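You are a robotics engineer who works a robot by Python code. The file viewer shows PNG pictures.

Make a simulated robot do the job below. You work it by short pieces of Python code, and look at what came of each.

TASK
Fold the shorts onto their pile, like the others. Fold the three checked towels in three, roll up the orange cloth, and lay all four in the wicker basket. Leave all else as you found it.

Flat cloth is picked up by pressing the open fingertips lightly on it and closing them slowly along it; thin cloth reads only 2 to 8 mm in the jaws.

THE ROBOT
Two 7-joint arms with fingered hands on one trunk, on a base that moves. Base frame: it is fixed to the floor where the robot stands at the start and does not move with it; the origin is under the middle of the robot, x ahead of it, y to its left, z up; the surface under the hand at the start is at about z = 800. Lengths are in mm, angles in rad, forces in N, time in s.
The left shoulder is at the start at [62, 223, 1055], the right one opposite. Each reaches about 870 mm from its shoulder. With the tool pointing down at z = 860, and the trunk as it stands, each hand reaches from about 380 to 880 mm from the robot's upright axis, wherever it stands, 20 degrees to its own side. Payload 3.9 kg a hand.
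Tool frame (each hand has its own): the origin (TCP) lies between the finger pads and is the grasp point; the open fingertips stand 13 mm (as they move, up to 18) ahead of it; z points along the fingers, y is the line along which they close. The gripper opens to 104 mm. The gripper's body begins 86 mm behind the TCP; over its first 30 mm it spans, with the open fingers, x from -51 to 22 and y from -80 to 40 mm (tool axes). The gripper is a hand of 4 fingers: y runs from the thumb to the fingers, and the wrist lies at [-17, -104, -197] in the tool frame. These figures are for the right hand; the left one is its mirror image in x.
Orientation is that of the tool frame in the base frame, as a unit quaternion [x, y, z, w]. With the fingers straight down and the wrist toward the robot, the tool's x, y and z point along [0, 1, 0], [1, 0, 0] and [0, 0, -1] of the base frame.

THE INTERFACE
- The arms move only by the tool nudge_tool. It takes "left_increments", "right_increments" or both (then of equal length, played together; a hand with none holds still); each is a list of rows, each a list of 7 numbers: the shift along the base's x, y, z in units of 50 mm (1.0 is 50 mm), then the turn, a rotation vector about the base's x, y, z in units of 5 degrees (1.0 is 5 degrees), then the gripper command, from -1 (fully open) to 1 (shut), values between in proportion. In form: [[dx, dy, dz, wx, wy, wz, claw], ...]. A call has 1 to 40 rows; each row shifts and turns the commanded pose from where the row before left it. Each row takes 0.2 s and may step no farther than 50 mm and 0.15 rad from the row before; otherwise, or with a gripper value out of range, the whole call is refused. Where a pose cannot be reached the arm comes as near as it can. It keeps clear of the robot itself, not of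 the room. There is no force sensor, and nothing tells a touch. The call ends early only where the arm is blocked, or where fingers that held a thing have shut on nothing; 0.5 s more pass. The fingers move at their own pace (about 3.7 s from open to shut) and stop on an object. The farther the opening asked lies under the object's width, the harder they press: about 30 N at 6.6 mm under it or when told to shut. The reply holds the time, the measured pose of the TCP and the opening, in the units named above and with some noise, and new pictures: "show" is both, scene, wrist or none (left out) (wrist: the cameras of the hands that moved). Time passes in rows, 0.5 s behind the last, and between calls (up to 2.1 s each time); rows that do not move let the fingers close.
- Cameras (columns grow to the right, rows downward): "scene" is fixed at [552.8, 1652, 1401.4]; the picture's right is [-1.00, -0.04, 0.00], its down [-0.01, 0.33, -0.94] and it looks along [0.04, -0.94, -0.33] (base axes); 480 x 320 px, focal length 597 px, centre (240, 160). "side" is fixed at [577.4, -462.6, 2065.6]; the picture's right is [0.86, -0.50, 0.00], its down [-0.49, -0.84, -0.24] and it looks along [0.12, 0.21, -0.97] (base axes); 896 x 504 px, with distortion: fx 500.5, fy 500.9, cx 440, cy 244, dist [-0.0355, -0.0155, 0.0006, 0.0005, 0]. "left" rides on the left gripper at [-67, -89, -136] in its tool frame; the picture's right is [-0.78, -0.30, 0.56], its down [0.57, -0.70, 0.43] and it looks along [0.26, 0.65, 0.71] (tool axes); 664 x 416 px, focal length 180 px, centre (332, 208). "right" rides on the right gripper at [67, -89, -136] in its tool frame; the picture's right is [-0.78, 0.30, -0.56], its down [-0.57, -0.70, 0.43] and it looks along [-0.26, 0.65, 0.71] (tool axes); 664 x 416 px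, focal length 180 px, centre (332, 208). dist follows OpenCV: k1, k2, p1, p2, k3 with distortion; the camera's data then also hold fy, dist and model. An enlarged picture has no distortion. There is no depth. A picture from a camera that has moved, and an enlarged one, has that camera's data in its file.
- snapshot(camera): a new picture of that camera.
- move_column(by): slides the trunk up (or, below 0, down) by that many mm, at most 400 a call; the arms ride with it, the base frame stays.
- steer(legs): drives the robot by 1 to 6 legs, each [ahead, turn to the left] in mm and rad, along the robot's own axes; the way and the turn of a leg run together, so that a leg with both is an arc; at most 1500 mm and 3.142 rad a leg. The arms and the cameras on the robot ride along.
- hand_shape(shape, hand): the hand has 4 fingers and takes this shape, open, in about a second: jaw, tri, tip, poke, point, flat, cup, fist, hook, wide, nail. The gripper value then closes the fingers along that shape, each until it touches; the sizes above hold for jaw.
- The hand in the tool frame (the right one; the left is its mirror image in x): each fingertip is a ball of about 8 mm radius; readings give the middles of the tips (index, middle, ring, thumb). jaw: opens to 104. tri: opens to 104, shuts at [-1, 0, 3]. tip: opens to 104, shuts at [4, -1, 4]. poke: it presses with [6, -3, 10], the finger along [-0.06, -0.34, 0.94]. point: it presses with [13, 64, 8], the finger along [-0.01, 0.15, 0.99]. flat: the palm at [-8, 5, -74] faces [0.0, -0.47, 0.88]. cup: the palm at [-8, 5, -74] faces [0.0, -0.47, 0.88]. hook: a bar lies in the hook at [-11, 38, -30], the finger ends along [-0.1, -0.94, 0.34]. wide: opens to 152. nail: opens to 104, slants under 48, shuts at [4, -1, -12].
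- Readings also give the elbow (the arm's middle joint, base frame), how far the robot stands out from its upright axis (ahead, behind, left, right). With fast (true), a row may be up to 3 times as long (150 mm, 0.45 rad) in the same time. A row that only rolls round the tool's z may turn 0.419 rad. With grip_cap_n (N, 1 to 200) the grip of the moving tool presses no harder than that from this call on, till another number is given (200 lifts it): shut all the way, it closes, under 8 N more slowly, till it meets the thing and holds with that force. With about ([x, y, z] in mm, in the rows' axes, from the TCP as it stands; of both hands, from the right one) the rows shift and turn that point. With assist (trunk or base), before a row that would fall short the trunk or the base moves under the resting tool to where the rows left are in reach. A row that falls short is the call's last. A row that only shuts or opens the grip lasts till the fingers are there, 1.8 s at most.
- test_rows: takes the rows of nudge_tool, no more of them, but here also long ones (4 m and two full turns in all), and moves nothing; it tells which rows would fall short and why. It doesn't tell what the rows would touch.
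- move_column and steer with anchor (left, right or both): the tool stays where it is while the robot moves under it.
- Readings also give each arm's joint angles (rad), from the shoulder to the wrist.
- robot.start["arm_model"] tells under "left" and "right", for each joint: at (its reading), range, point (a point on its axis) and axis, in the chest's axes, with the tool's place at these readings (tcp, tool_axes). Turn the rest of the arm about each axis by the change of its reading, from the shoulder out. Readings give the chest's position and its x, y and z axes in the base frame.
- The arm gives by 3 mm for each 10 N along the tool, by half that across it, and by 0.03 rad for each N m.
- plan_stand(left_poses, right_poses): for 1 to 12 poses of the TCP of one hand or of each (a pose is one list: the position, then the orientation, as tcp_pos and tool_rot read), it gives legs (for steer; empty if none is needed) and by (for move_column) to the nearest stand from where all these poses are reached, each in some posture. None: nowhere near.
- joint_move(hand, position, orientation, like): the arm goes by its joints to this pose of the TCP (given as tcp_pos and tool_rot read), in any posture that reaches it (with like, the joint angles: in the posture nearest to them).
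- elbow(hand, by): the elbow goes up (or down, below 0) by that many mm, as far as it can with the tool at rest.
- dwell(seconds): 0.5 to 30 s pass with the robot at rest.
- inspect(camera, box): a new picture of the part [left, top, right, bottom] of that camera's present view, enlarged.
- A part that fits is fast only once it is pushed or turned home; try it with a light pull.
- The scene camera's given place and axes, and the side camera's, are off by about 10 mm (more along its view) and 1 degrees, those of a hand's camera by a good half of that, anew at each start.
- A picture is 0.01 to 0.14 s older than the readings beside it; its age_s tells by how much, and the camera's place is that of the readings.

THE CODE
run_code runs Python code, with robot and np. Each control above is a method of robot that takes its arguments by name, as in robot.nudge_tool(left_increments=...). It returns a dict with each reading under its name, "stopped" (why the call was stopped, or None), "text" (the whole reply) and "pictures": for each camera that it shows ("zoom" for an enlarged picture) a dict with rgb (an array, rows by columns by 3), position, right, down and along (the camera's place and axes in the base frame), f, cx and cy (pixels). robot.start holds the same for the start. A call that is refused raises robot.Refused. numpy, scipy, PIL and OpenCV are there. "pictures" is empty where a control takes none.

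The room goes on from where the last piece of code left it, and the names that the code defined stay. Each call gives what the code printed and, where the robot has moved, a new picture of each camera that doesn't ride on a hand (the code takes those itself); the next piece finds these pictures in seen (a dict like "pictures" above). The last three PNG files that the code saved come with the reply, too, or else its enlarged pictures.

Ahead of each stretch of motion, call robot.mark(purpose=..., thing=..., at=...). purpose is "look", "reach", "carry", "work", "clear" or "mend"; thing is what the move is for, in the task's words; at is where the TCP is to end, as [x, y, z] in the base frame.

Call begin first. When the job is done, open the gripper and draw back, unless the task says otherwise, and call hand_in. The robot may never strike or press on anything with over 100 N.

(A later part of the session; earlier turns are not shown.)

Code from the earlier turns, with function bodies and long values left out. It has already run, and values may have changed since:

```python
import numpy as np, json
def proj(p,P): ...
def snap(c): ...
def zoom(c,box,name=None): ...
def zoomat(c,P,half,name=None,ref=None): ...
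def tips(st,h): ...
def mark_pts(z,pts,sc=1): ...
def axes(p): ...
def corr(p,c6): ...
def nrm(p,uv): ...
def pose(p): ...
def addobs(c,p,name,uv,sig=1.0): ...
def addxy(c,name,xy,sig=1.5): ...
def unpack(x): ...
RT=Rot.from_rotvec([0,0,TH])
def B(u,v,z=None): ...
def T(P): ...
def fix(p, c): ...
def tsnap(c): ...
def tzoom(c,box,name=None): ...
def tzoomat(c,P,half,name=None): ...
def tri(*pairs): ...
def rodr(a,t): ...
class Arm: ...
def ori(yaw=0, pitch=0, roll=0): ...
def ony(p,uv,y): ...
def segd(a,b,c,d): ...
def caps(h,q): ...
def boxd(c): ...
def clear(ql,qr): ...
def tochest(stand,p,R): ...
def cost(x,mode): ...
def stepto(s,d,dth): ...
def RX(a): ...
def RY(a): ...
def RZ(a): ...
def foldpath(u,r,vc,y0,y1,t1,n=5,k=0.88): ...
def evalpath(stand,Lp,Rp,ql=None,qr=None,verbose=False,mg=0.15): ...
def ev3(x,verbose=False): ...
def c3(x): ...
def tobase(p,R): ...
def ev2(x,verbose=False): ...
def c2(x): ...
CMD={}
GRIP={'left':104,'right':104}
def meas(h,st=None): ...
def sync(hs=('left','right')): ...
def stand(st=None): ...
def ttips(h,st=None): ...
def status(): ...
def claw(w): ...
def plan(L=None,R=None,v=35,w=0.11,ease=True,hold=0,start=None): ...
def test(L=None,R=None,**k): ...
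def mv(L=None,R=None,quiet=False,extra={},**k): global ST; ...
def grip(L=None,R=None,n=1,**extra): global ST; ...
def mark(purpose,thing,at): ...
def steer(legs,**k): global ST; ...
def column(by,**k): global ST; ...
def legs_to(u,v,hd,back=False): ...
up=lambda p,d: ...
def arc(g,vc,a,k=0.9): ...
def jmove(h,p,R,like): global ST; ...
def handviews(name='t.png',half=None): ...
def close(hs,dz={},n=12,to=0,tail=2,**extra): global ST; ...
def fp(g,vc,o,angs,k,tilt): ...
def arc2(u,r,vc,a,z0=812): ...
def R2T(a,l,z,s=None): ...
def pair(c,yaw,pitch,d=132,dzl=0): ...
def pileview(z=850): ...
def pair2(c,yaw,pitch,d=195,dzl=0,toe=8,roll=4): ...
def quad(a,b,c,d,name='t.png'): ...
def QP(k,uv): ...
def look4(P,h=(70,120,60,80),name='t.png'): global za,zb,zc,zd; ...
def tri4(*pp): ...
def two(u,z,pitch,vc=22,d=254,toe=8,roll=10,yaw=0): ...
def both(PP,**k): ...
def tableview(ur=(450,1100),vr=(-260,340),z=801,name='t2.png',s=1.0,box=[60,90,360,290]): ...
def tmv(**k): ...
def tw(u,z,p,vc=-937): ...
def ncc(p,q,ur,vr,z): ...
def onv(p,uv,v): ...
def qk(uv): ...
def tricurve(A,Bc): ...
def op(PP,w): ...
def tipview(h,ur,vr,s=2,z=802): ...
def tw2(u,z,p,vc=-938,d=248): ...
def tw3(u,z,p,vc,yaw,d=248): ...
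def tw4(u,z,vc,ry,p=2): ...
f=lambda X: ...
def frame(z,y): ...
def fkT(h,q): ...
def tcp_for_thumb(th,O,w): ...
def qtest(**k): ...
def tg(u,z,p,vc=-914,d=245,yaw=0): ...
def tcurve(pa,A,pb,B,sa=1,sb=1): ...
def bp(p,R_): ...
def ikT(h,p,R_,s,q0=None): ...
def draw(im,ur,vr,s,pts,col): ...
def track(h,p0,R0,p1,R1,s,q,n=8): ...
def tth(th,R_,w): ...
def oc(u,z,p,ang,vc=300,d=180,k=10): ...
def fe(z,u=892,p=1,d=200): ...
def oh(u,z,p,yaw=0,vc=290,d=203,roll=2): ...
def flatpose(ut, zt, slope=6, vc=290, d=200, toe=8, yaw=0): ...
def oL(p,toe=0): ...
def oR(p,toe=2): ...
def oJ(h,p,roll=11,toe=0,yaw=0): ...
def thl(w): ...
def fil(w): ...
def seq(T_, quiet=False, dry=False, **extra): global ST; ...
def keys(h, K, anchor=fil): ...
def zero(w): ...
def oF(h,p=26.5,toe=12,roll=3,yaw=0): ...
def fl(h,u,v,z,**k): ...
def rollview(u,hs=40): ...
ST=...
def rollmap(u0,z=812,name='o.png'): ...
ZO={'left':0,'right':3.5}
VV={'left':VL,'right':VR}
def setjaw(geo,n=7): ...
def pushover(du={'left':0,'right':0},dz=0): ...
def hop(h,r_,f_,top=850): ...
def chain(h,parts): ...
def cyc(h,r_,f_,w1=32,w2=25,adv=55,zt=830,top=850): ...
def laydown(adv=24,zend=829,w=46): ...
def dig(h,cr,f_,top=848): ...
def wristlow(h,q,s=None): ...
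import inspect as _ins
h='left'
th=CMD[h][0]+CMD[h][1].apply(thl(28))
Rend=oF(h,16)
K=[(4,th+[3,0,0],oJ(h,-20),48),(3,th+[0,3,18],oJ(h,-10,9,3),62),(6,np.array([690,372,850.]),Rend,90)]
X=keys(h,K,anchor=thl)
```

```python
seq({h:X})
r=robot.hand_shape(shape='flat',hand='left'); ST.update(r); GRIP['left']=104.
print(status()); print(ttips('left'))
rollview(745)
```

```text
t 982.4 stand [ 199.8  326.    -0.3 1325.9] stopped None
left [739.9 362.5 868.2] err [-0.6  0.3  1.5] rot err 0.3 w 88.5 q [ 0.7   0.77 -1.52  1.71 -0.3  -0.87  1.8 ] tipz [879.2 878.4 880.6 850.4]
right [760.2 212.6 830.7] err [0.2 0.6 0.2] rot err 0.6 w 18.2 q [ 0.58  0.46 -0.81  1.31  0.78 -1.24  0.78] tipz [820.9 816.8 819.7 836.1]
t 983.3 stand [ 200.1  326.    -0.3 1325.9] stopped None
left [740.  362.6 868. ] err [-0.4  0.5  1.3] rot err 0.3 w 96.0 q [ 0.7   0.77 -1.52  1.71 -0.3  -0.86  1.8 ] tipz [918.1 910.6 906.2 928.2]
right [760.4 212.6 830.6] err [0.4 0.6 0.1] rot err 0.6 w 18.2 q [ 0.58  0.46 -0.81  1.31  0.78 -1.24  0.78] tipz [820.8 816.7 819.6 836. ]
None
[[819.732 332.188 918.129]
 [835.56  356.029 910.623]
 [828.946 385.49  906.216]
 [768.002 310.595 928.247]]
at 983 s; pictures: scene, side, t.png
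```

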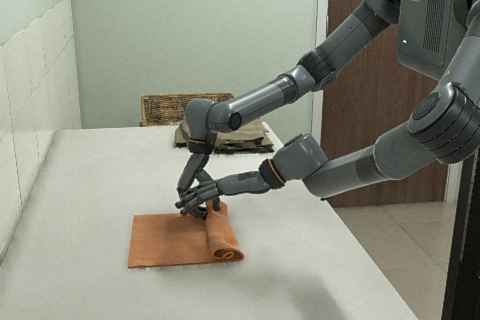

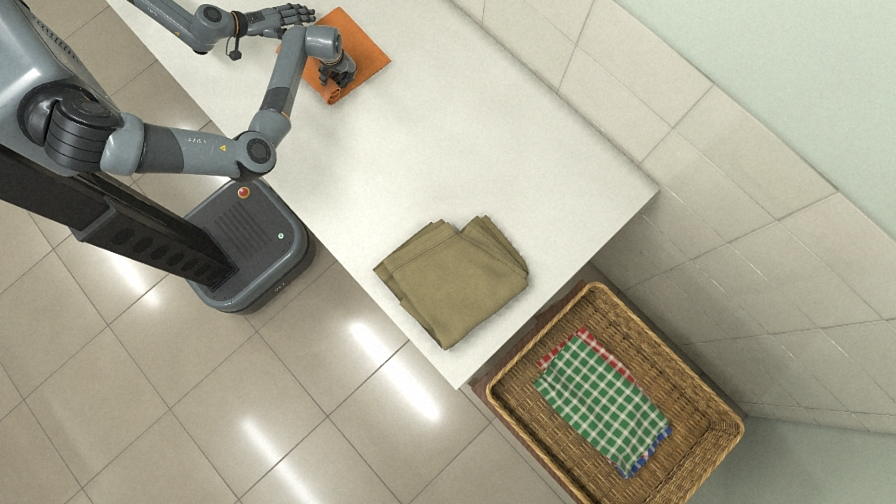

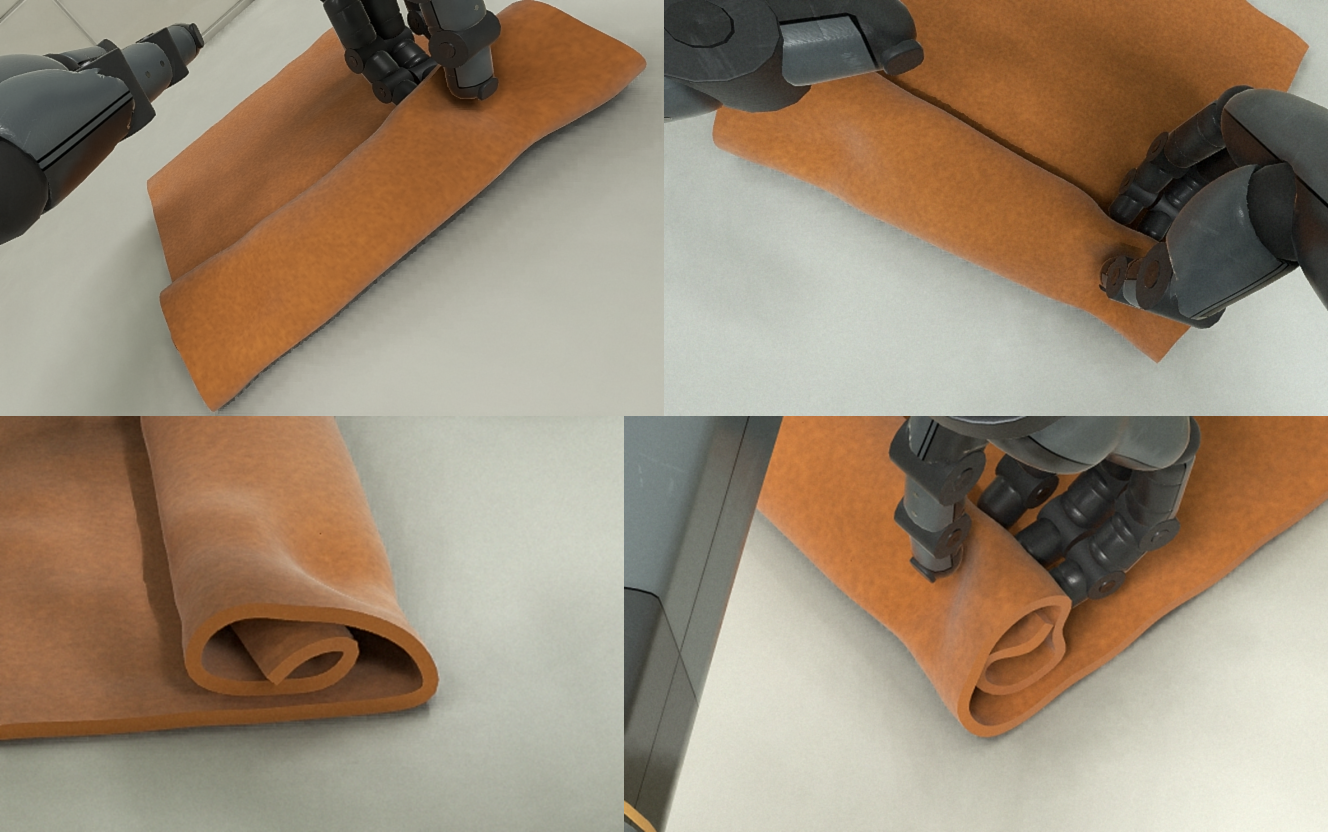

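```python
h='left'
pL,RL=CMD[h]
pm=RT.inv().apply(ST['left_tcp_pos']) if False else None
tl=np.array([RL.inv().apply(t-np.array([740,362.6,868.])) for t in ttips(h)]); print(tl.round(1))
s=stand(); print(s)
def qcur(h): return np.array(ST[h+'_joint angles'])
r_=ikT('left',*fl('left',800,352,826,p=20)[:2],s,qcur('left')); print(r_)
```

```text
[[-15.8  94.7 -24.2]
 [ 11.2 103.1 -15.5]
 [ 38.8  90.2 -16.1]
 [-48.1  52.7 -45. ]]
(np.float64(200.060455830702), np.float64(326.02931465255045), np.float64(-0.33231790633357106), np.float64(1325.9))
(array([ 0.514,  0.601, -1.529,  1.372, -0.71 , -0.781,  2.073]), np.float64(0.008800922983971032))
at 983 s; pictures: none, as the robot has not moved
```

```python
def flt(h,R_):
    t=tl.copy()
    if h=='right': t[:,0]*=-1
    return R_.apply(t)
for p in (20,23,26):
  for toe in (0,12,22):
    for roll in (3,-3,-8):
        R_=oF('left',p,toe,roll)
        t=flt('left',R_); t=t-t[1]
        palm=R_.apply(np.array([8,5,-74.])-tl[1])
        out=[]
        for (u,z) in ((770,826),(900,813)):
            pos=np.array([u,352,z])-R_.apply(tl[1])
            q,e=ikT('left',pos,R_,s,np.array([0.514,0.601,-1.529,1.372,-0.71,-0.781,2.073]))
            out+= [round(float(wristlow('left',q))), round(float(e),2)]
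        print(p,toe,roll,'idx',t[0].round(),'ring',t[2].round(),'th',t[3].round(),'palm',palm.round(),out)
```

```text
20 0 3 idx [-11. -27.   7.] ring [-12.  27.  -5.] th [-58. -59.  14.] palm [-112.   -2.   22.] [837, 0.47, 825, 0.04]
20 0 -3 idx [-11. -27.   4.] ring [-12.  28.  -2.] th [-58. -60.   7.] palm [-112.   -4.   21.] [838, 0.01, 826, 0.05]
20 0 -8 idx [-11. -27.   2.] ring [-12.  28.   0.] th [-58. -60.   2.] palm [-112.   -6.   21.] [838, 0.03, 826, 0.09]
20 12 3 idx [-16. -24.   7.] ring [-6. 29. -5.] th [-68. -45.  14.] palm [-110.   21.   22.] [837, 0.01, 826, 0.04]
20 12 -3 idx [-16. -24.   4.] ring [-6. 30. -2.] th [-69. -47.   7.] palm [-111.   19.   21.] [838, 0.05, 827, 0.03]
20 12 -8 idx [-16. -25.   2.] ring [-6. 30.  0.] th [-69. -47.   2.] palm [-111.   17.   21.] [838, 0.18, 826, 0.03]
20 22 3 idx [-20. -21.   7.] ring [-1. 30. -5.] th [-75. -33.  14.] palm [-105.   40.   22.] [839, 0.2, 832, 0.12]
20 22 -3 idx [-20. -21.   4.] ring [-1. 30. -2.] th [-76. -34.   7.] palm [-106.   38.   21.] [839, 0.03, 831, 0.21]
20 22 -8 idx [-20. -21.   2.] ring [-1. 30.  0.] th [-76. -34.   2.] palm [-106.   36.   21.] [839, 0.01, 830, 0.09]
23 0 3 idx [-11. -27.   6.] ring [-12.  27.  -6.] th [-58. -59.  11.] palm [-113.   -2.   16.] [823, 0.24, 812, 0.06]
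23 0 -3 idx [-11. -27.   3.] ring [-12.  28.  -3.] th [-58. -60.   4.] palm [-113.   -4.   15.] [824, 0.01, 813, 0.08]
23 0 -8 idx [-11. -27.   1.] ring [-12.  28.  -1.] th [-58. -60.  -1.] palm [-113.   -5.   15.] [824, 0.02, 813, 0.12]
23 12 3 idx [-16. -24.   6.] ring [-6. 29. -6.] th [-69. -46.  11.] palm [-111.   21.   16.] [824, 0.02, 815, 0.06]
23 12 -3 idx [-17. -24.   3.] ring [-6. 30. -3.] th [-69. -46.   4.] palm [-112.   20.   15.] [825, 0.03, 815, 0.04]
23 12 -8 idx [-17. -24.   1.] ring [-6. 30. -1.] th [-69. -46.  -1.] palm [-112.   18.   15.] [825, 0.08, 814, 0.04]
23 22 3 idx [-20. -21.   6.] ring [-1. 30. -6.] th [-76. -33.  11.] palm [-106.   40.   16.] [827, 0.32, 828, 0.09]
23 22 -3 idx [-21. -21.   3.] ring [-1. 30. -3.] th [-76. -34.   4.] palm [-106.   39.   15.] [827, 0.07, 823, 0.31]
23 22 -8 idx [-21. -21.   1.] ring [-1. 30. -1.] th [-76. -34.  -1.] palm [-107.   37.   15.] [826, 0.02, 821, 0.15]
26 0 3 idx [-11. -27.   6.] ring [-12.  27.  -7.] th [-58. -59.   8.] palm [-114.   -3.   10.] [810, 0.27, 800, 0.1]
26 0 -3 idx [-11. -27.   3.] ring [-12.  28.  -4.] th [-58. -59.   1.] palm [-114.   -4.    9.] [811, 0.48, 800, 0.14]
26 0 -8 idx [-11. -27.   0.] ring [-12.  28.  -1.] th [-58. -59.  -4.] palm [-114.   -5.    9.] [811, 0.01, 800, 0.19]
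26 12 3 idx [-17. -24.   6.] ring [-6. 29. -7.] th [-69. -46.   8.] palm [-112.   21.   10.] [811, 0.06, 805, 0.09]
26 12 -3 idx [-17. -24.   3.] ring [-6. 30. -4.] th [-69. -46.   1.] palm [-112.   20.    9.] [811, 0.07, 804, 0.07]
26 12 -8 idx [-17. -24.   0.] ring [-6. 30. -1.] th [-69. -46.  -4.] palm [-112.   19.    9.] [812, 0.1, 803, 0.07]
26 22 3 idx [-21. -20.   6.] ring [-1. 30. -7.] th [-76. -33.   8.] palm [-107.   40.   10.] [815, 0.0, 823, 0.03]
26 22 -3 idx [-21. -21.   3.] ring [-1. 30. -4.] th [-76. -33.   1.] palm [-107.   39.    9.] [815, 0.19, 817, 0.35]
26 22 -8 idx [-21. -21.   0.] ring [-1. 30. -1.] th [-76. -33.  -4.] palm [-107.   38.    9.] [814, 0.07, 814, 0.19]
at 983 s; pictures: none, as the robot has not moved
```

```python
FK=dict(p=23,toe=14,roll=-1)
h='right'; GRIP[h]=18.
th=CMD[h][0]+CMD[h][1].apply(thl(18)); print(th)
K=[(5,th+[4,0,0],oJ(h,-19),44),(3,th+[1,-3,18],oJ(h,-10,9,3),58),(6,np.array([690,200,850.]),oF(h,16),88)]
XR=keys(h,K,anchor=thl)
pl,Rl,_=fl('left',762,352,852,**FK)
XL=keys('left',[(14,pl,Rl,104)],anchor=zero)
for p_,R_,w in XR: print(np.round(p_), round(float(w)), np.round(p_+R_.apply(fil(w))))
seq({'left':XL,'right':XR})
r=robot.hand_shape(shape='flat',hand='right'); ST.update(r); GRIP['right']=104.
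print(status()); print(ttips('left'),ttips('right'))
rollview(745)
```

```text
[743.479 212.363 837.885]
[764. 212. 830.] 23 [780. 213. 817.]
[768. 212. 830.] 28 [787. 213. 816.]
[771. 212. 829.] 34 [793. 213. 816.]
[775. 212. 829.] 39 [799. 213. 816.]
[777. 212. 830.] 44 [805. 213. 816.]
[780. 212. 835.] 49 [810. 213. 823.]
[781. 212. 845.] 53 [815. 213. 833.]
[782. 211. 851.] 58 [818. 214. 841.]
[782. 211. 854.] 63 [821. 214. 846.]
[778. 211. 857.] 68 [820. 215. 852.]
[772. 210. 859.] 73 [817. 216. 858.]
[763. 210. 862.] 78 [810. 217. 865.]
[752. 210. 865.] 83 [801. 218. 871.]
[740. 210. 866.] 88 [790. 220. 877.]
t 986.8 stand [ 200.6  326.2   -0.3 1326.8] stopped None
left [672.9 365.2 794.2] err [-0.1  1.3  0.9] rot err 0.5 w 0.0 q [ 0.5   0.68 -1.59  1.53 -0.76 -0.91  2.03] tipz [853.4 852.7 853.9 857.5]
right [739.6 211.3 866.6] err [0.1 1.7 0.2] rot err 0.8 w 87.4 q [ 0.1   0.62 -0.82  1.75 -0.26 -0.68  1.06] tipz [877.9 876.2 878.  849.8]
t 987.7 stand [ 199.7  326.    -0.3 1326.9] stopped None
left [673.4 365.4 795. ] err [0.4 1.5 1.7] rot err 0.4 w 0.0 q [ 0.51  0.68 -1.59  1.54 -0.76 -0.92  2.02] tipz [854.1 853.6 855.  858. ]
right [739.3 211.2 866.9] err [-0.2  1.5  0.5] rot err 0.7 w 96.0 q [ 0.1   0.62 -0.82  1.75 -0.26 -0.68  1.06] tipz [912.3 908.4 908.5 925.9]
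None
[[746.028 328.745 854.093]
 [763.157 352.149 853.638]
 [760.505 382.641 855.009]
 [695.943 316.974 857.974]] [[817.745 241.582 912.342]
 [834.164 216.829 908.441]
 [830.007 188.893 908.464]
 [765.981 263.429 925.867]]
at 988 s; pictures: scene, side, t.png
```

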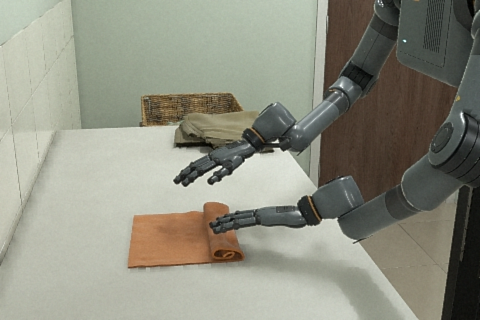

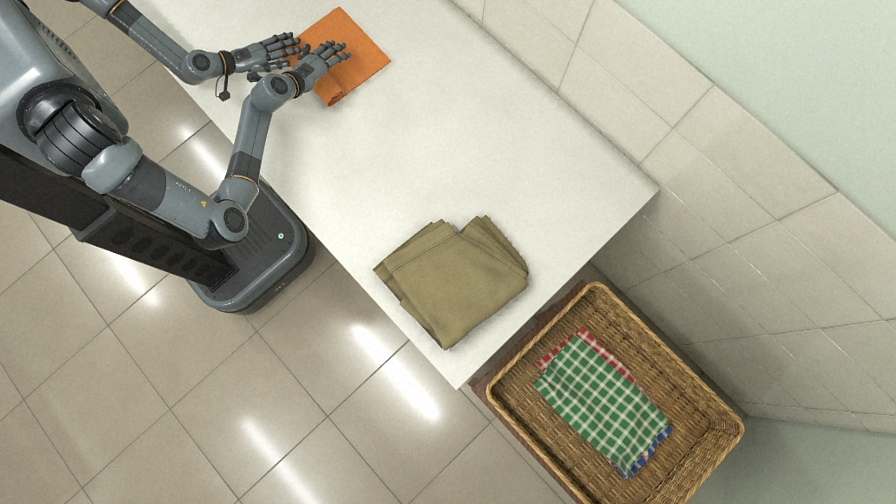

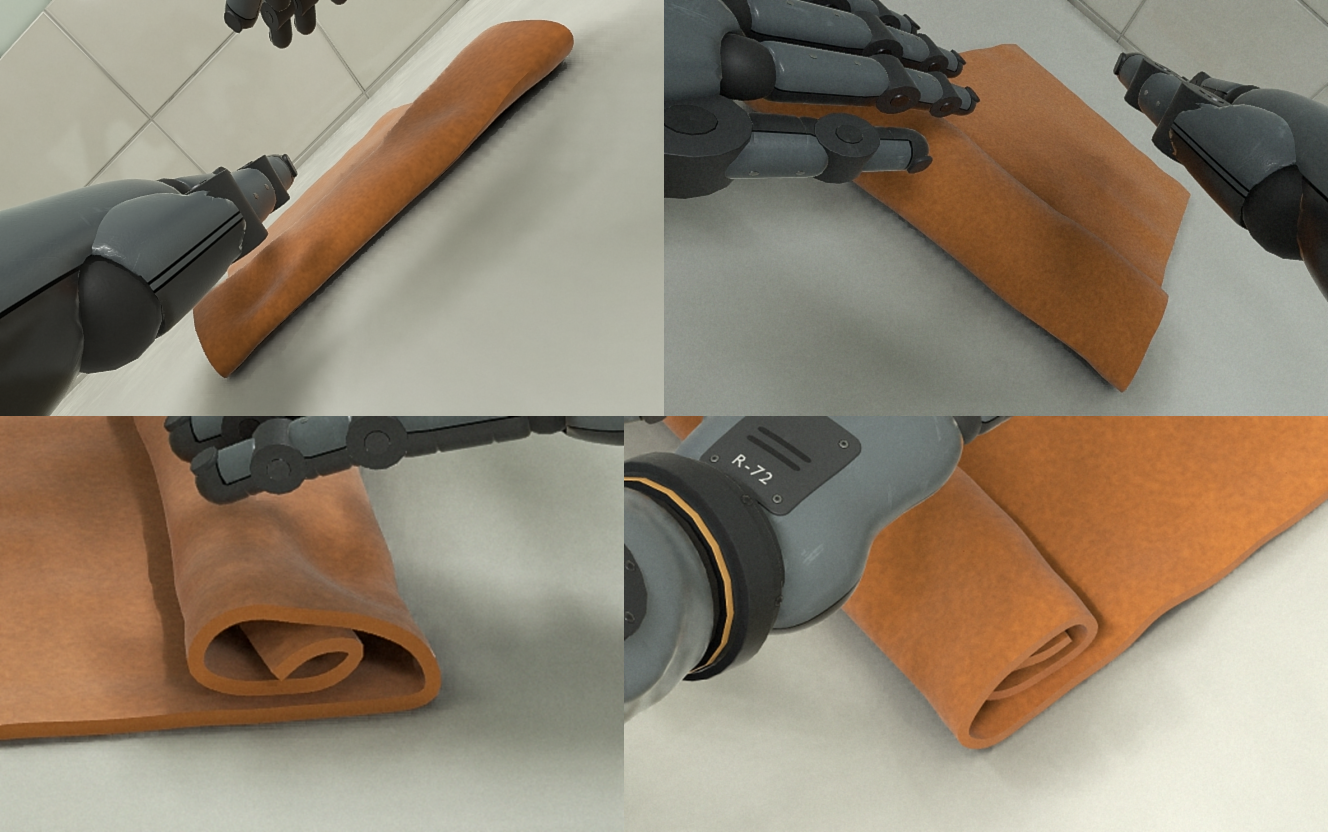

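```python
mark('work','orange cloth',[740,287,765])
def fk_(h,u,z,n,**k):
    kk=dict(FK); kk.update(k)
    p_,R_,_=fl(h,u,352 if h=='left' else 222,z+(3 if h=='right' else 0),**kk)
    return (n,p_,R_,104)
T={}
T['left']=keys('left',[fk_('left',764,846,6),fk_('left',771,821,4),fk_('left',821,819.5,7)],anchor=zero)
T['right']=keys('right',[fk_('right',764,846,6),fk_('right',771,821,4),fk_('right',821,819.5,7)],anchor=zero)
for h in T:
    q=qcur(h)
    for p_,R_,w in T[h][::4]:
        q,e=ikT(h,p_,R_,stand(),q); print(h,np.round(p_),round(float(wristlow(h,q))),round(float(e),2))
seq(T,dry=True)
```

```text
Traceback (most recent call last):
  File "code355", line 12, in <module>
    q,e=ikT(h,p_,R_,stand(),q); print(h,np.round(p_),round(float(wristlow(h,q))),round(float(e),2))
                    ~~~~~^^
  File "code17", line 11, in stand
    st=st or ST; c=T(st['chest position']); a=T(np.array(st['chest axes'])[0]); return (c[0],c[1],np.degrees(np.arctan2(a[1],a[0])),c[2])
                   ~^^^^^^^^^^^^^^^^^^^^^^
TypeError: 'dict' object is not callable
at 988 s; pictures: none, as the robot has not moved
```

```python
TT=T
def T(p): return RT.inv().apply(np.array(p,float))
print(stand(), T(B([1,2,3])))
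for h in TT:
    q=qcur(h)
    for p_,R_,w in TT[h][::4]:
        q,e=ikT(h,p_,R_,stand(),q); print(h,np.round(p_),round(float(wristlow(h,q))),round(float(e),2))
seq(TT,dry=True)
```

```text
Traceback (most recent call last):
  File "code356", line 3, in <module>
    print(stand(), T(B([1,2,3])))
                     ~^^^^^^^^^
TypeError: B() missing 1 required positional argument: 'v'
at 988 s; pictures: none, as the robot has not moved
```

```python
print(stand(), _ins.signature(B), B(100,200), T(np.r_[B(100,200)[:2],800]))
import types
users=[k for k,f in globals().items() if isinstance(f,types.FunctionType) and 'T' in f.__code__.co_names]
print(users)
print(status(), ttips('left'))
for h in TT:
    q=qcur(h)
    for p_,R_,w in TT[h][::4]:
        q,e=ikT(h,p_,R_,stand(),q); print(h,np.round(p_),round(float(wristlow(h,q))),round(float(e),2))
seq(TT,dry=True)
```

```text
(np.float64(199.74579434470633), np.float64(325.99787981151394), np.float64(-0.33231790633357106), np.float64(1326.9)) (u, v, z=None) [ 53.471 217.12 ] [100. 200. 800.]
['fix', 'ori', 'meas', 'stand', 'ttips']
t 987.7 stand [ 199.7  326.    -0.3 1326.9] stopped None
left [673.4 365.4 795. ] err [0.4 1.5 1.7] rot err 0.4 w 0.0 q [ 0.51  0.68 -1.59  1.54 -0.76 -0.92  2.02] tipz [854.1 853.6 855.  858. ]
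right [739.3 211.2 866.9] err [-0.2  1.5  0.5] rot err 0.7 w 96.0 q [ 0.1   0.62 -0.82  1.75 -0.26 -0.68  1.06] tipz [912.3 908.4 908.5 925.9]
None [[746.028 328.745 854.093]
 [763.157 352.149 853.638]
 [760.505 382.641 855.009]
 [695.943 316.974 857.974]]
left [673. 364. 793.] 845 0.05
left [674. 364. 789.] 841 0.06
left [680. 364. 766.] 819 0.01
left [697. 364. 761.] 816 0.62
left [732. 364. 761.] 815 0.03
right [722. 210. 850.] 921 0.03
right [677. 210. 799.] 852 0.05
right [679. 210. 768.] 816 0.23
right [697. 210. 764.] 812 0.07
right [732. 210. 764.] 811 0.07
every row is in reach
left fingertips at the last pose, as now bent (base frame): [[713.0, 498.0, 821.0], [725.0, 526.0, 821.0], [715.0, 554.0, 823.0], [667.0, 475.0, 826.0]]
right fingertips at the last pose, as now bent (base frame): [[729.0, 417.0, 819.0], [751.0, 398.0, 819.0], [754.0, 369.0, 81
at 988 s; pictures: scene, side
```

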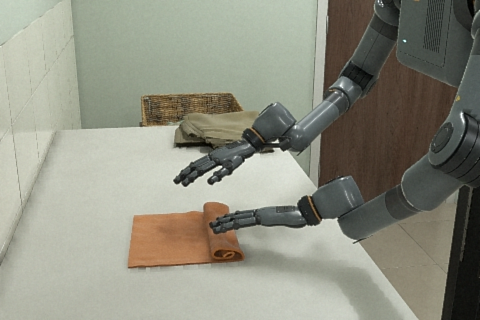

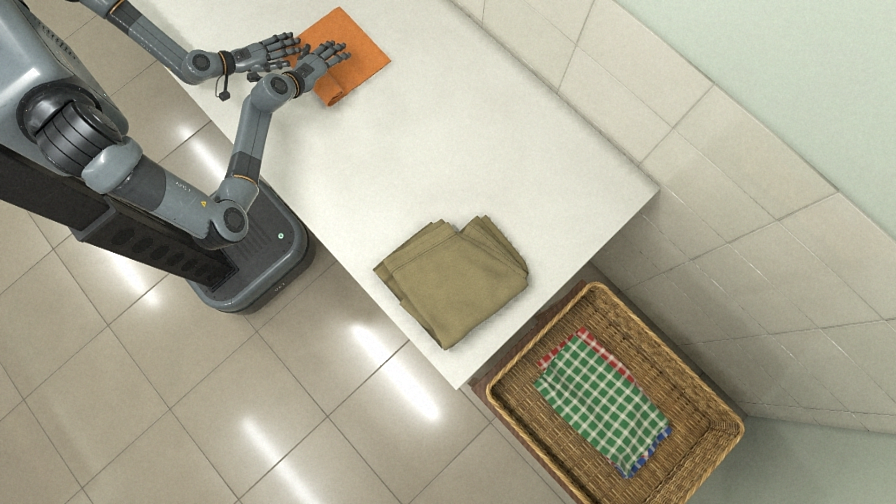

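```python
FK=dict(p=22,toe=14,roll=-1)
TT={h:keys(h,[fk_(h,764,846,6),fk_(h,771,821,4),fk_(h,821,819.5,7)],anchor=zero) for h in ('left','right')}
seq(TT)
print(ttips('left'),ttips('right'))
rollview(765,50)
```

```text
t 991.5 stand [ 200.5  326.1   -0.3 1326.4] stopped None
left [731.5 366.1 763.6] err [0.4 2.  1.2] rot err 0.4 w 0.0 q [ 0.59  0.57 -1.6   1.26 -0.73 -0.76  2.12] tipz [821.2 820.5 822.  826. ]
right [731.8 210.9 765.5] err [0.7 1.1 0.1] rot err 0.7 w 96.0 q [-0.04  0.29 -0.6   1.28 -0.98 -0.24  1.33] tipz [823.2 823.3 823.7 828.8]
[[805.148 329.167 821.21 ]
 [822.3   352.547 820.512]
 [819.719 383.038 822.031]
 [755.126 317.455 825.985]] [[804.889 247.336 823.164]
 [822.674 223.37  823.33 ]
 [819.835 193.852 823.708]
 [755.843 259.887 828.78 ]]
at 992 s; pictures: scene, side, t.png
```

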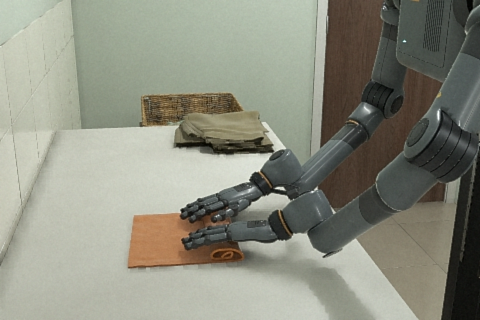

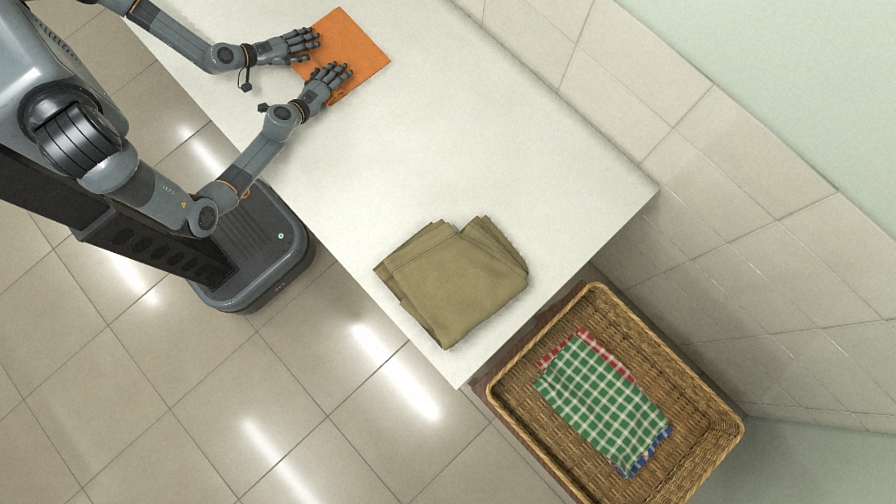

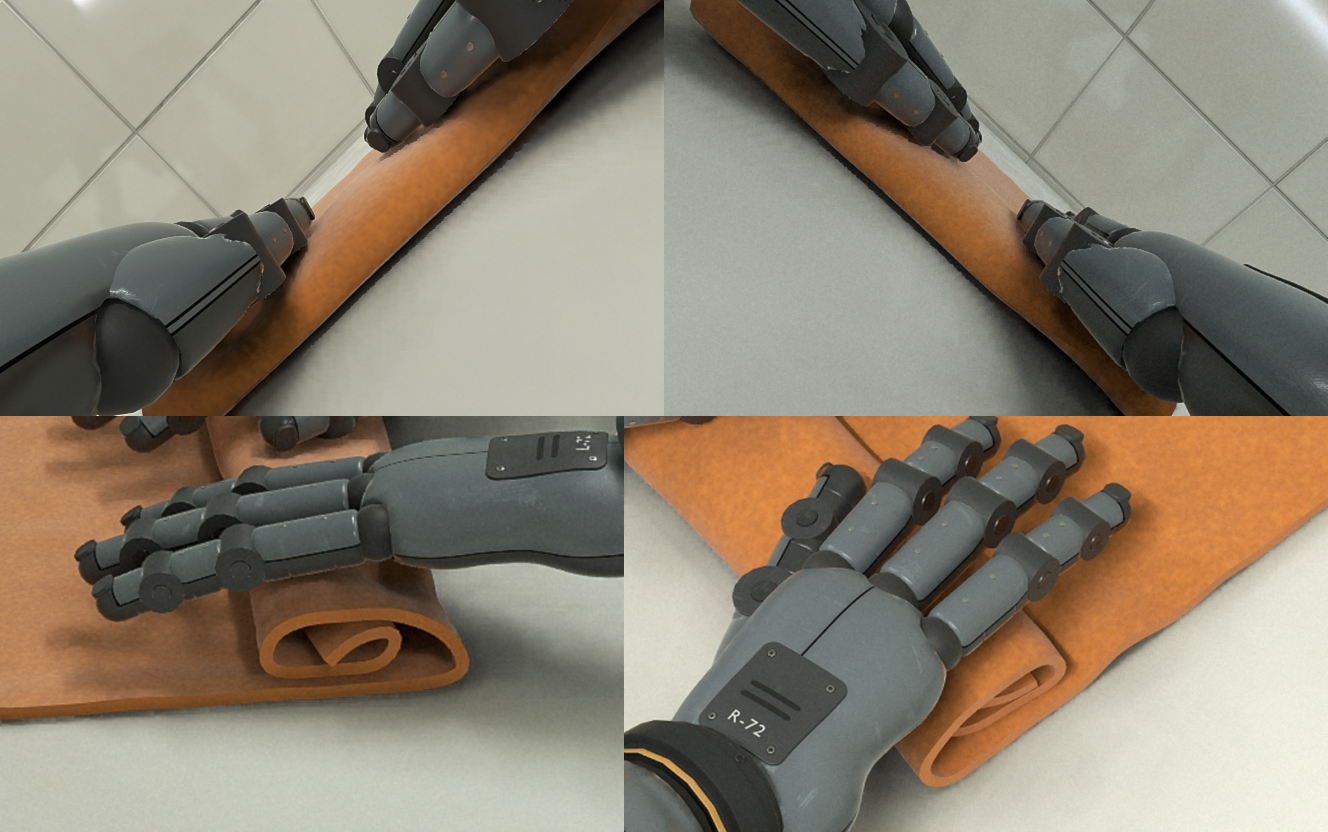

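```python
mark('mend','orange cloth',[750,287,875])
TT={h:keys(h,[(3,CMD[h][0]+[0,0,35],oF(h,19,13,1),104),(6,np.array([748,VV[h]+(6 if h=='left' else -6),878.]),oJ(h,0,9,3),104)],anchor=zero) for h in ('left','right')}
seq(TT)
for h in ('left','right'):
    r=robot.hand_shape(shape='jaw',hand=h); ST.update(r); GRIP[h]=104.
print(status()); print(ttips('left'),ttips('right'))
rollmap(750); rollview(745)
```

```text
t 993.8 stand [ 200.1  326.2   -0.3 1326.9] stopped None
left [748.1 369.7 879.4] err [0.1 1.7 1.4] rot err 0.4 w 0.0 q [ 0.84  0.8  -1.51  1.76  0.24 -0.89  1.68] tipz [905.5 896.1 896.2 930.7]
right [748.2 207.1 878.7] err [0.2 1.1 0.7] rot err 0.4 w 96.0 q [ 0.29  0.67 -0.85  1.79  0.2  -0.95  1.04] tipz [905.7 896.9 896.  931.1]
t 995.6 stand [ 199.9  326.2   -0.3 1326.9] stopped None
left [748.1 369.6 879.5] err [0.1 1.6 1.5] rot err 0.4 w 103.9 q [ 0.84  0.8  -1.51  1.76  0.24 -0.89  1.68] tipz [878.1 873.6 873.5 879.3]
right [748.2 207.3 878.6] err [0.2 1.3 0.6] rot err 0.4 w 100.0 q [ 0.29  0.67 -0.85  1.79  0.2  -0.95  1.04] tipz [878.5 872.9 874.7 876. ]
None
[[805.704 354.508 878.107]
 [808.38  376.874 873.624]
 [809.183 401.149 873.526]
 [688.313 372.649 879.293]] [[809.145 222.894 878.504]
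 [809.622 200.377 872.874]
 [817.013 175.981 874.688]
 [694.466 215.65  875.971]]
at 996 s; pictures: scene, side, o.png, t.png
```

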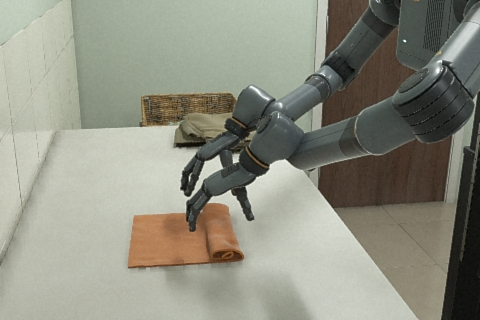

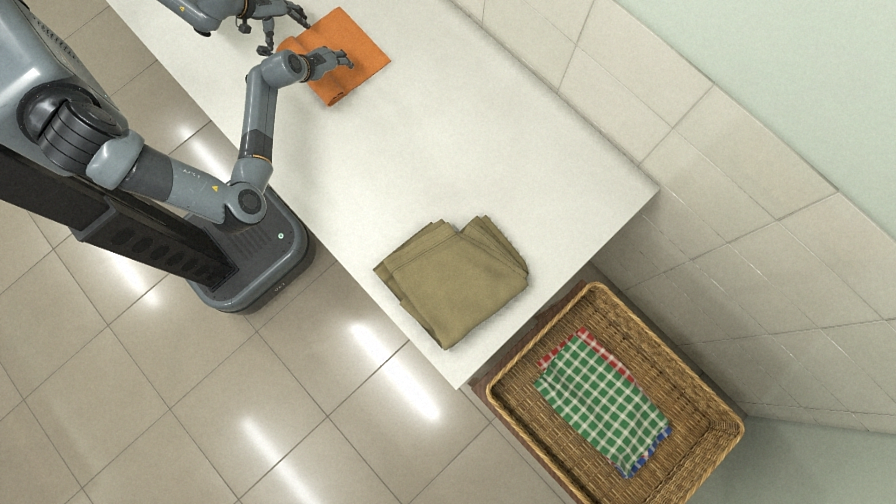

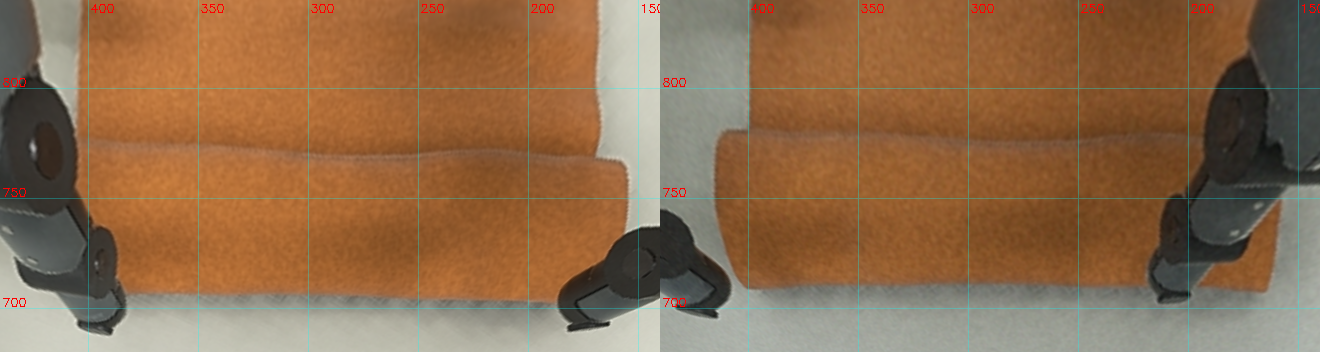

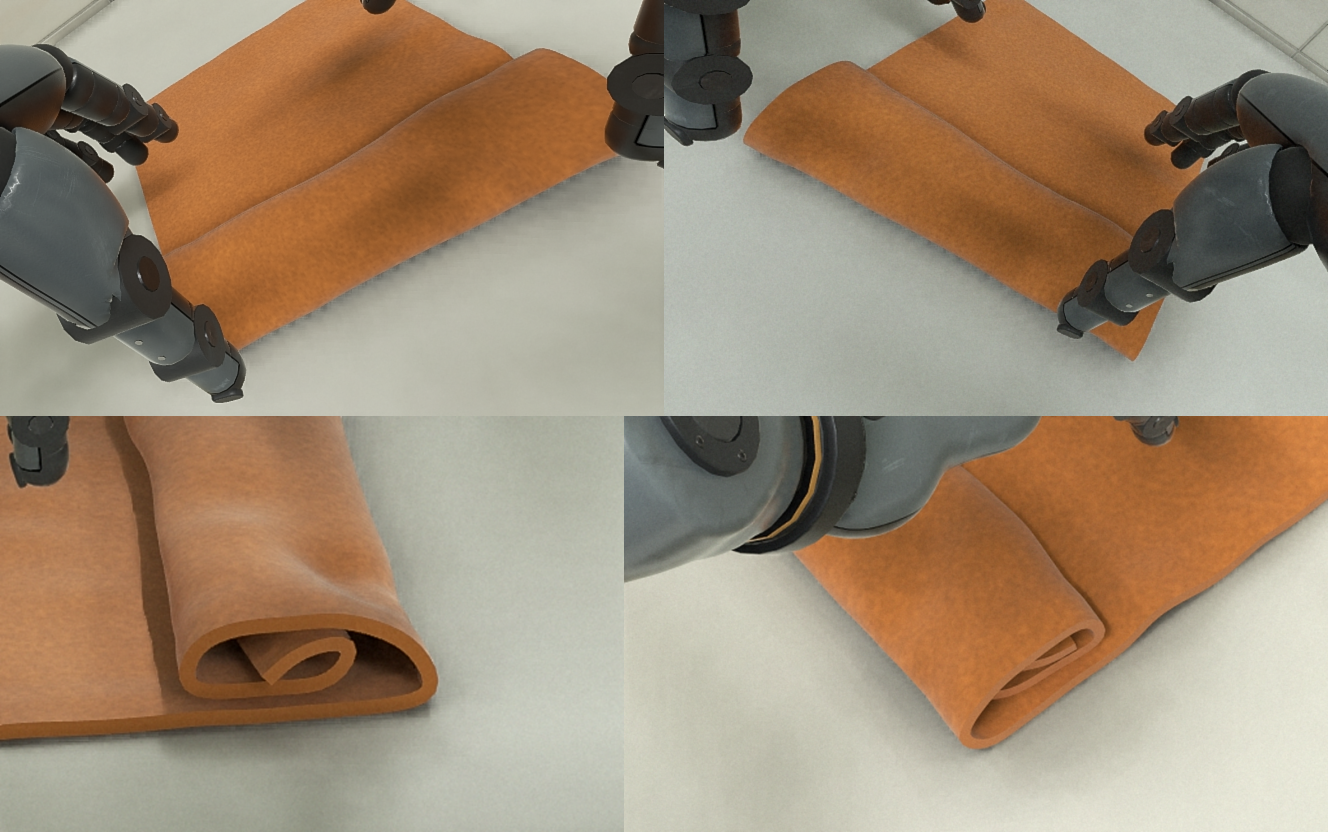

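```python
mark('work','orange cloth',[728,287,825])
def AP(h,u,z): return np.array([u,VV[h],z+ZO[h]])
TT={}
for h in ('left','right'):
    d=0 if h=='left' else 2
    TT[h]=keys(h,[(4,AP(h,800+d,836),oJ(h,-12),84),(3,AP(h,792+d,813.5),oJ(h,-17),72),(6,AP(h,764+d,813),oJ(h,-18),66)],anchor=fil)
for p_,R_,w in TT['left']: print(np.round(p_), round(float(w)), np.round(p_+R_.apply(fil(w))), np.round(p_+R_.apply(thl(w))))
seq(TT)
print(ttips('left').round(),ttips('right').round())
rollview(735)
```

```text
[749. 366. 871.] 99 [807. 363. 864.] [690. 368. 872.]
[750. 365. 863.] 94 [804. 363. 854.] [694. 366. 867.]
[751. 364. 857.] 89 [802. 362. 845.] [697. 364. 863.]
[751. 363. 850.] 84 [800. 362. 836.] [701. 362. 859.]
[751. 363. 842.] 80 [798. 362. 826.] [703. 362. 851.]
[751. 363. 833.] 76 [795. 362. 818.] [705. 362. 844.]
[751. 363. 830.] 72 [792. 362. 814.] [707. 362. 841.]
[748. 363. 830.] 71 [788. 362. 813.] [704. 362. 841.]
[744. 363. 830.] 70 [784. 362. 813.] [702. 362. 841.]
[740. 363. 830.] 69 [780. 362. 813.] [698. 362. 841.]
[736. 363. 829.] 68 [775. 362. 813.] [694. 362. 841.]
[731. 363. 829.] 67 [770. 362. 813.] [690. 362. 841.]
[726. 363. 829.] 66 [764. 362. 813.] [685. 362. 841.]
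t 998.6 stand [ 199.6  326.1   -0.3 1326.7] stopped None
left [726.2 364.7 830.9] err [0.5 2.  1.5] rot err 0.5 w 65.0 q [ 0.9   0.7  -1.54  1.61  0.7  -0.86  1.52] tipz [816.  812.  812.1 841.8]
right [727.4 211.9 833.1] err [-0.3  0.7  0.2] rot err 0.5 w 65.8 q [ 0.4   0.61 -0.87  1.63  0.54 -1.1   0.97] tipz [818.5 814.5 814.8 842.9]
[[764. 354. 816.]
 [763. 375. 812.]
 [764. 398. 812.]
 [686. 364. 842.]] [[765. 224. 818.]
 [765. 202. 814.]
 [764. 179. 815.]
 [687. 212. 843.]]
at 999 s; pictures: scene, side, t.png
```

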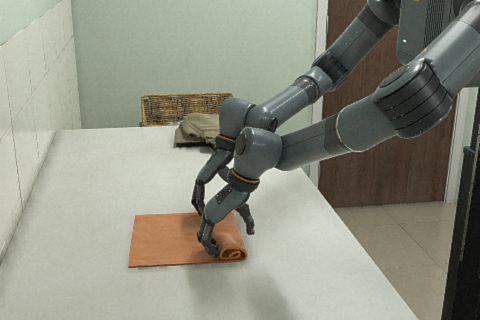

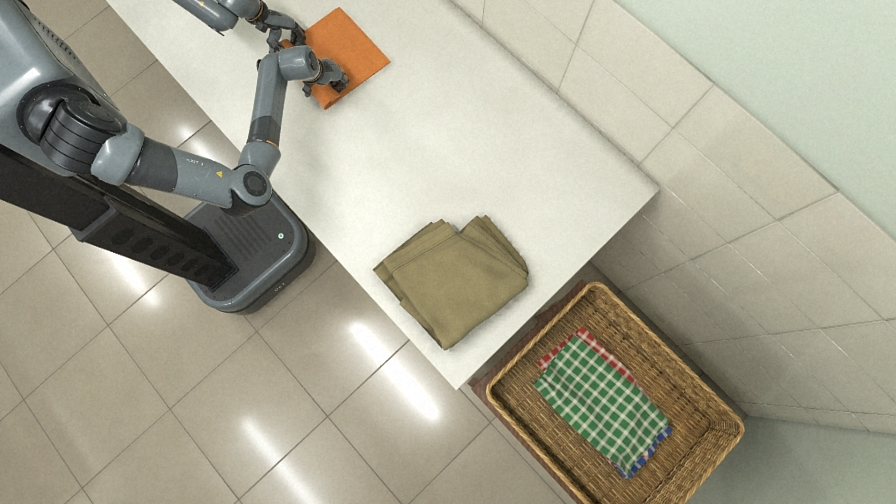

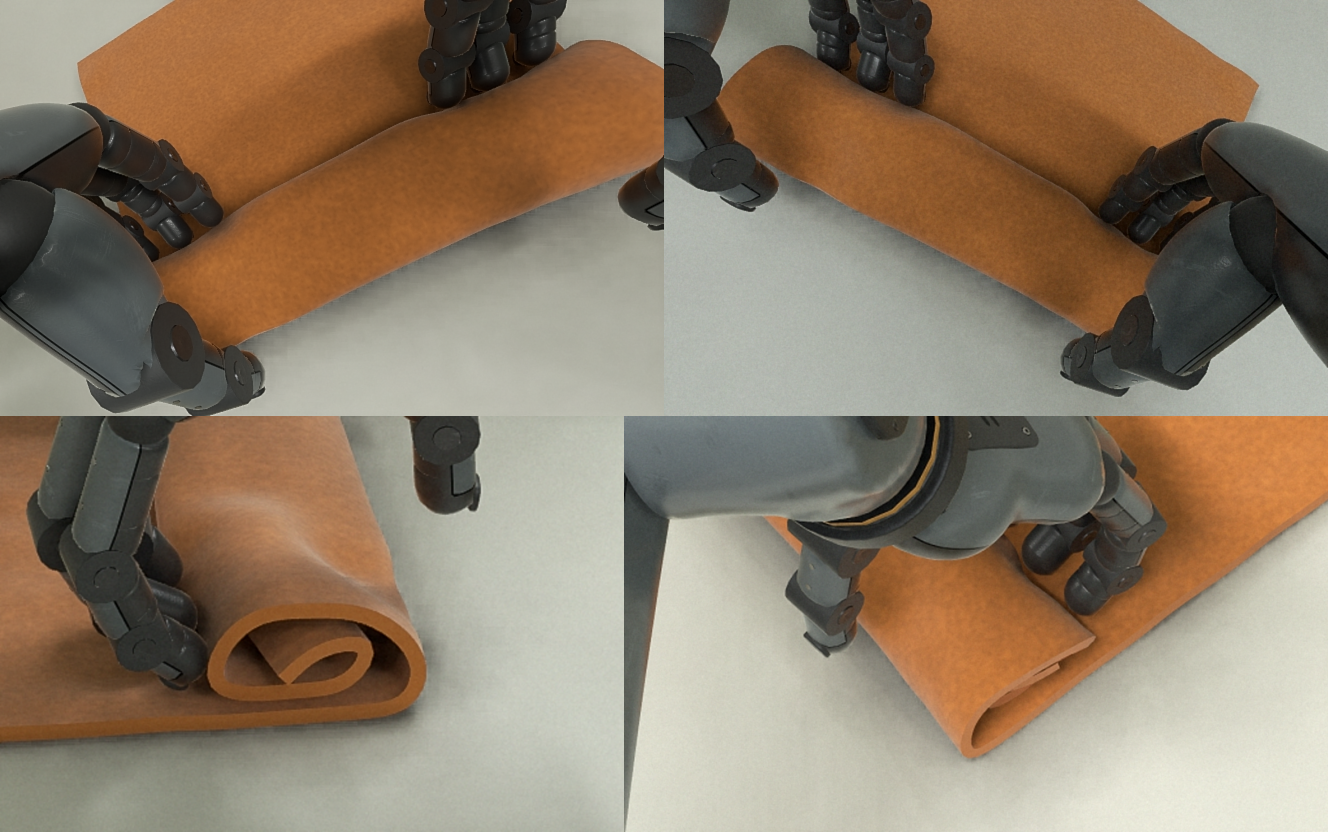

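```python
TT={}
for h in ('left','right'):
    d=0 if h=='left' else 1
    TT[h]=keys(h,[(6,AP(h,738+d,812.5),oJ(h,-12),72)],anchor=fil)
seq(TT)
print(ttips('left').round(),ttips('right').round())
rollview(710)
```

```text
t 1000.2 stand [ 199.7  326.2   -0.3 1326.7] stopped None
left [696.  364.6 827. ] err [0.8 1.9 1.6] rot err 0.3 w 70.6 q [ 0.79  0.76 -1.54  1.73  0.4  -0.88  1.68] tipz [815.8 811.9 811.5 833.2]
right [696.7 212.2 829.6] err [0.4 0.9 0.7] rot err 0.5 w 71.1 q [ 0.26  0.65 -0.88  1.77  0.34 -1.03  1.05] tipz [819.5 814.8 814.7 834.7]
[[737. 353. 816.]
 [737. 375. 812.]
 [738. 397. 812.]
 [652. 364. 833.]] [[739. 224. 819.]
 [739. 203. 815.]
 [737. 180. 815.]
 [652. 212. 835.]]
at 1000 s; pictures: scene, side, t.png
```

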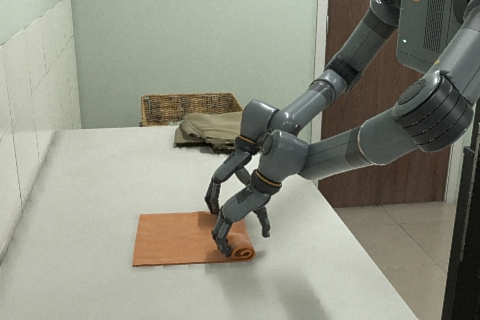

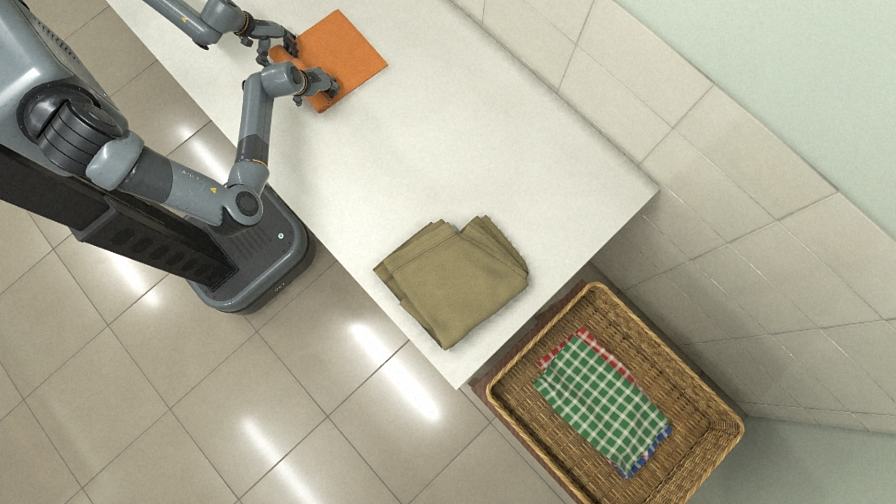

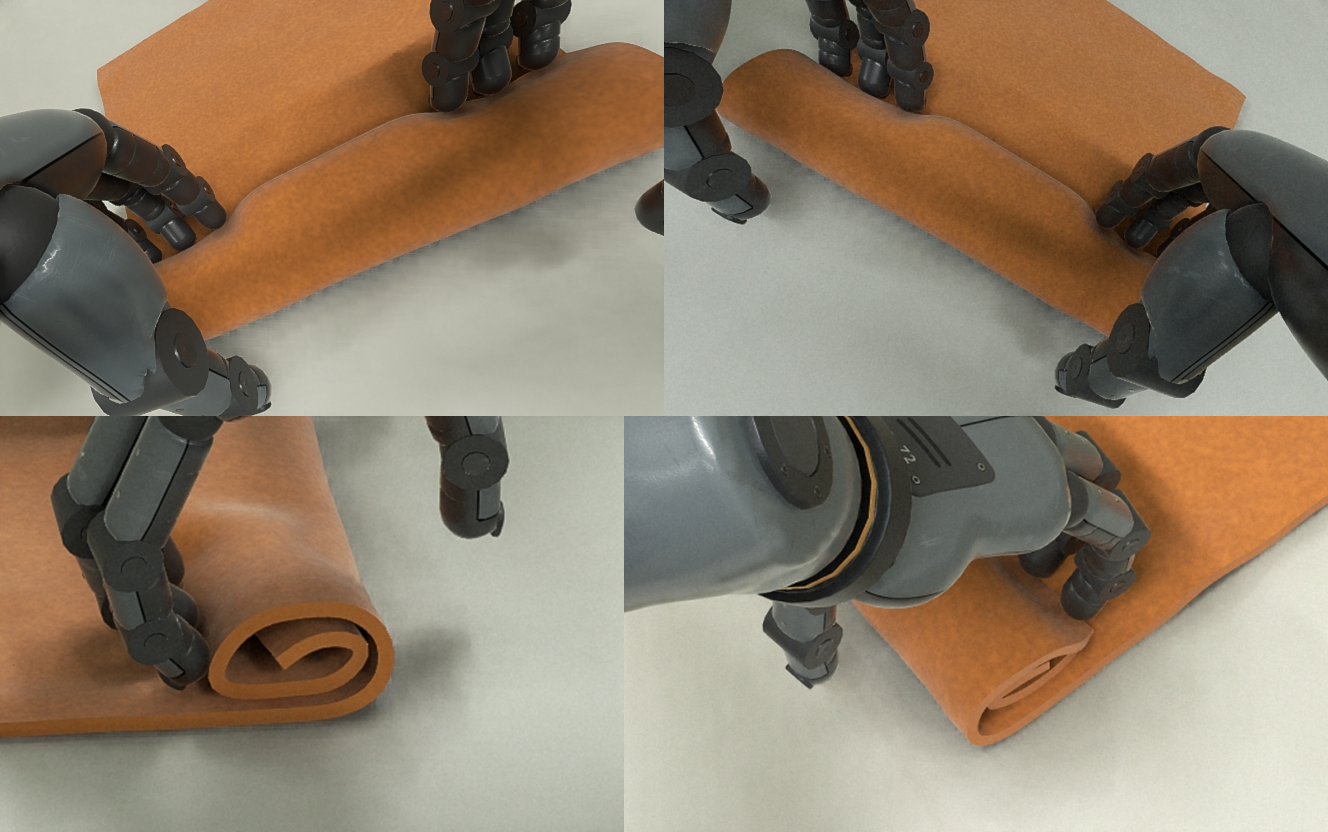

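```python
TT={}
for h in ('left','right'):
    d=0 if h=='left' else 1
    TT[h]=keys(h,[(4,AP(h,738+d,813),oJ(h,5),56),(3,AP(h,738+d,813),oJ(h,3),42),(3,AP(h,738+d,813),oJ(h,-10),34),(3,AP(h,739+d,813),oJ(h,-24),30)],anchor=fil)
for p_,R_,w in TT['left']: print(np.round(p_), round(float(w)), np.round(p_+R_.apply(fil(w))), np.round(p_+R_.apply(thl(w))))
seq(TT)
print(ttips('left').round(),ttips('right').round())
rollview(715)
```

```text
[696. 363. 822.] 68 [738. 362. 813.] [654. 362. 826.]
[698. 363. 819.] 64 [738. 362. 813.] [657. 362. 820.]
[699. 363. 816.] 60 [738. 362. 813.] [660. 362. 814.]
[701. 363. 814.] 56 [738. 362. 813.] [665. 362. 808.]
[704. 363. 814.] 51 [738. 362. 813.] [669. 362. 810.]
[706. 363. 815.] 47 [738. 362. 813.] [674. 362. 811.]
[708. 363. 815.] 42 [738. 362. 813.] [678. 362. 812.]
[710. 363. 817.] 39 [738. 362. 813.] [681. 362. 816.]
[712. 363. 819.] 37 [738. 362. 813.] [684. 362. 820.]
[714. 363. 821.] 34 [738. 362. 813.] [688. 362. 824.]
[715. 363. 823.] 33 [738. 362. 813.] [690. 362. 828.]
[717. 363. 825.] 31 [739. 362. 813.] [693. 362. 831.]
[719. 363. 826.] 30 [739. 362. 813.] [696. 362. 834.]
t 1003.3 stand [ 200.7  326.1   -0.3 1327.5] stopped None
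left [719.7 364.1 826.4] err [0.7 1.3 0.4] rot err 0.4 w 29.1 q [ 0.95  0.68 -1.56  1.57  0.89 -0.87  1.43] tipz [815.3 811.7 810.8 833.5]
right [720.2 212.  829.2] err [ 0.2  0.7 -0.3] rot err 0.2 w 30.5 q [ 0.44  0.6  -0.87  1.58  0.65 -1.16  0.94] tipz [817.8 814.4 813.7 836.4]
[[740. 354. 815.]
 [738. 375. 812.]
 [737. 394. 811.]
 [697. 363. 834.]] [[741. 221. 818.]
 [739. 201. 814.]
 [739. 182. 814.]
 [697. 213. 836.]]
at 1003 s; pictures: scene, side, t.png
```

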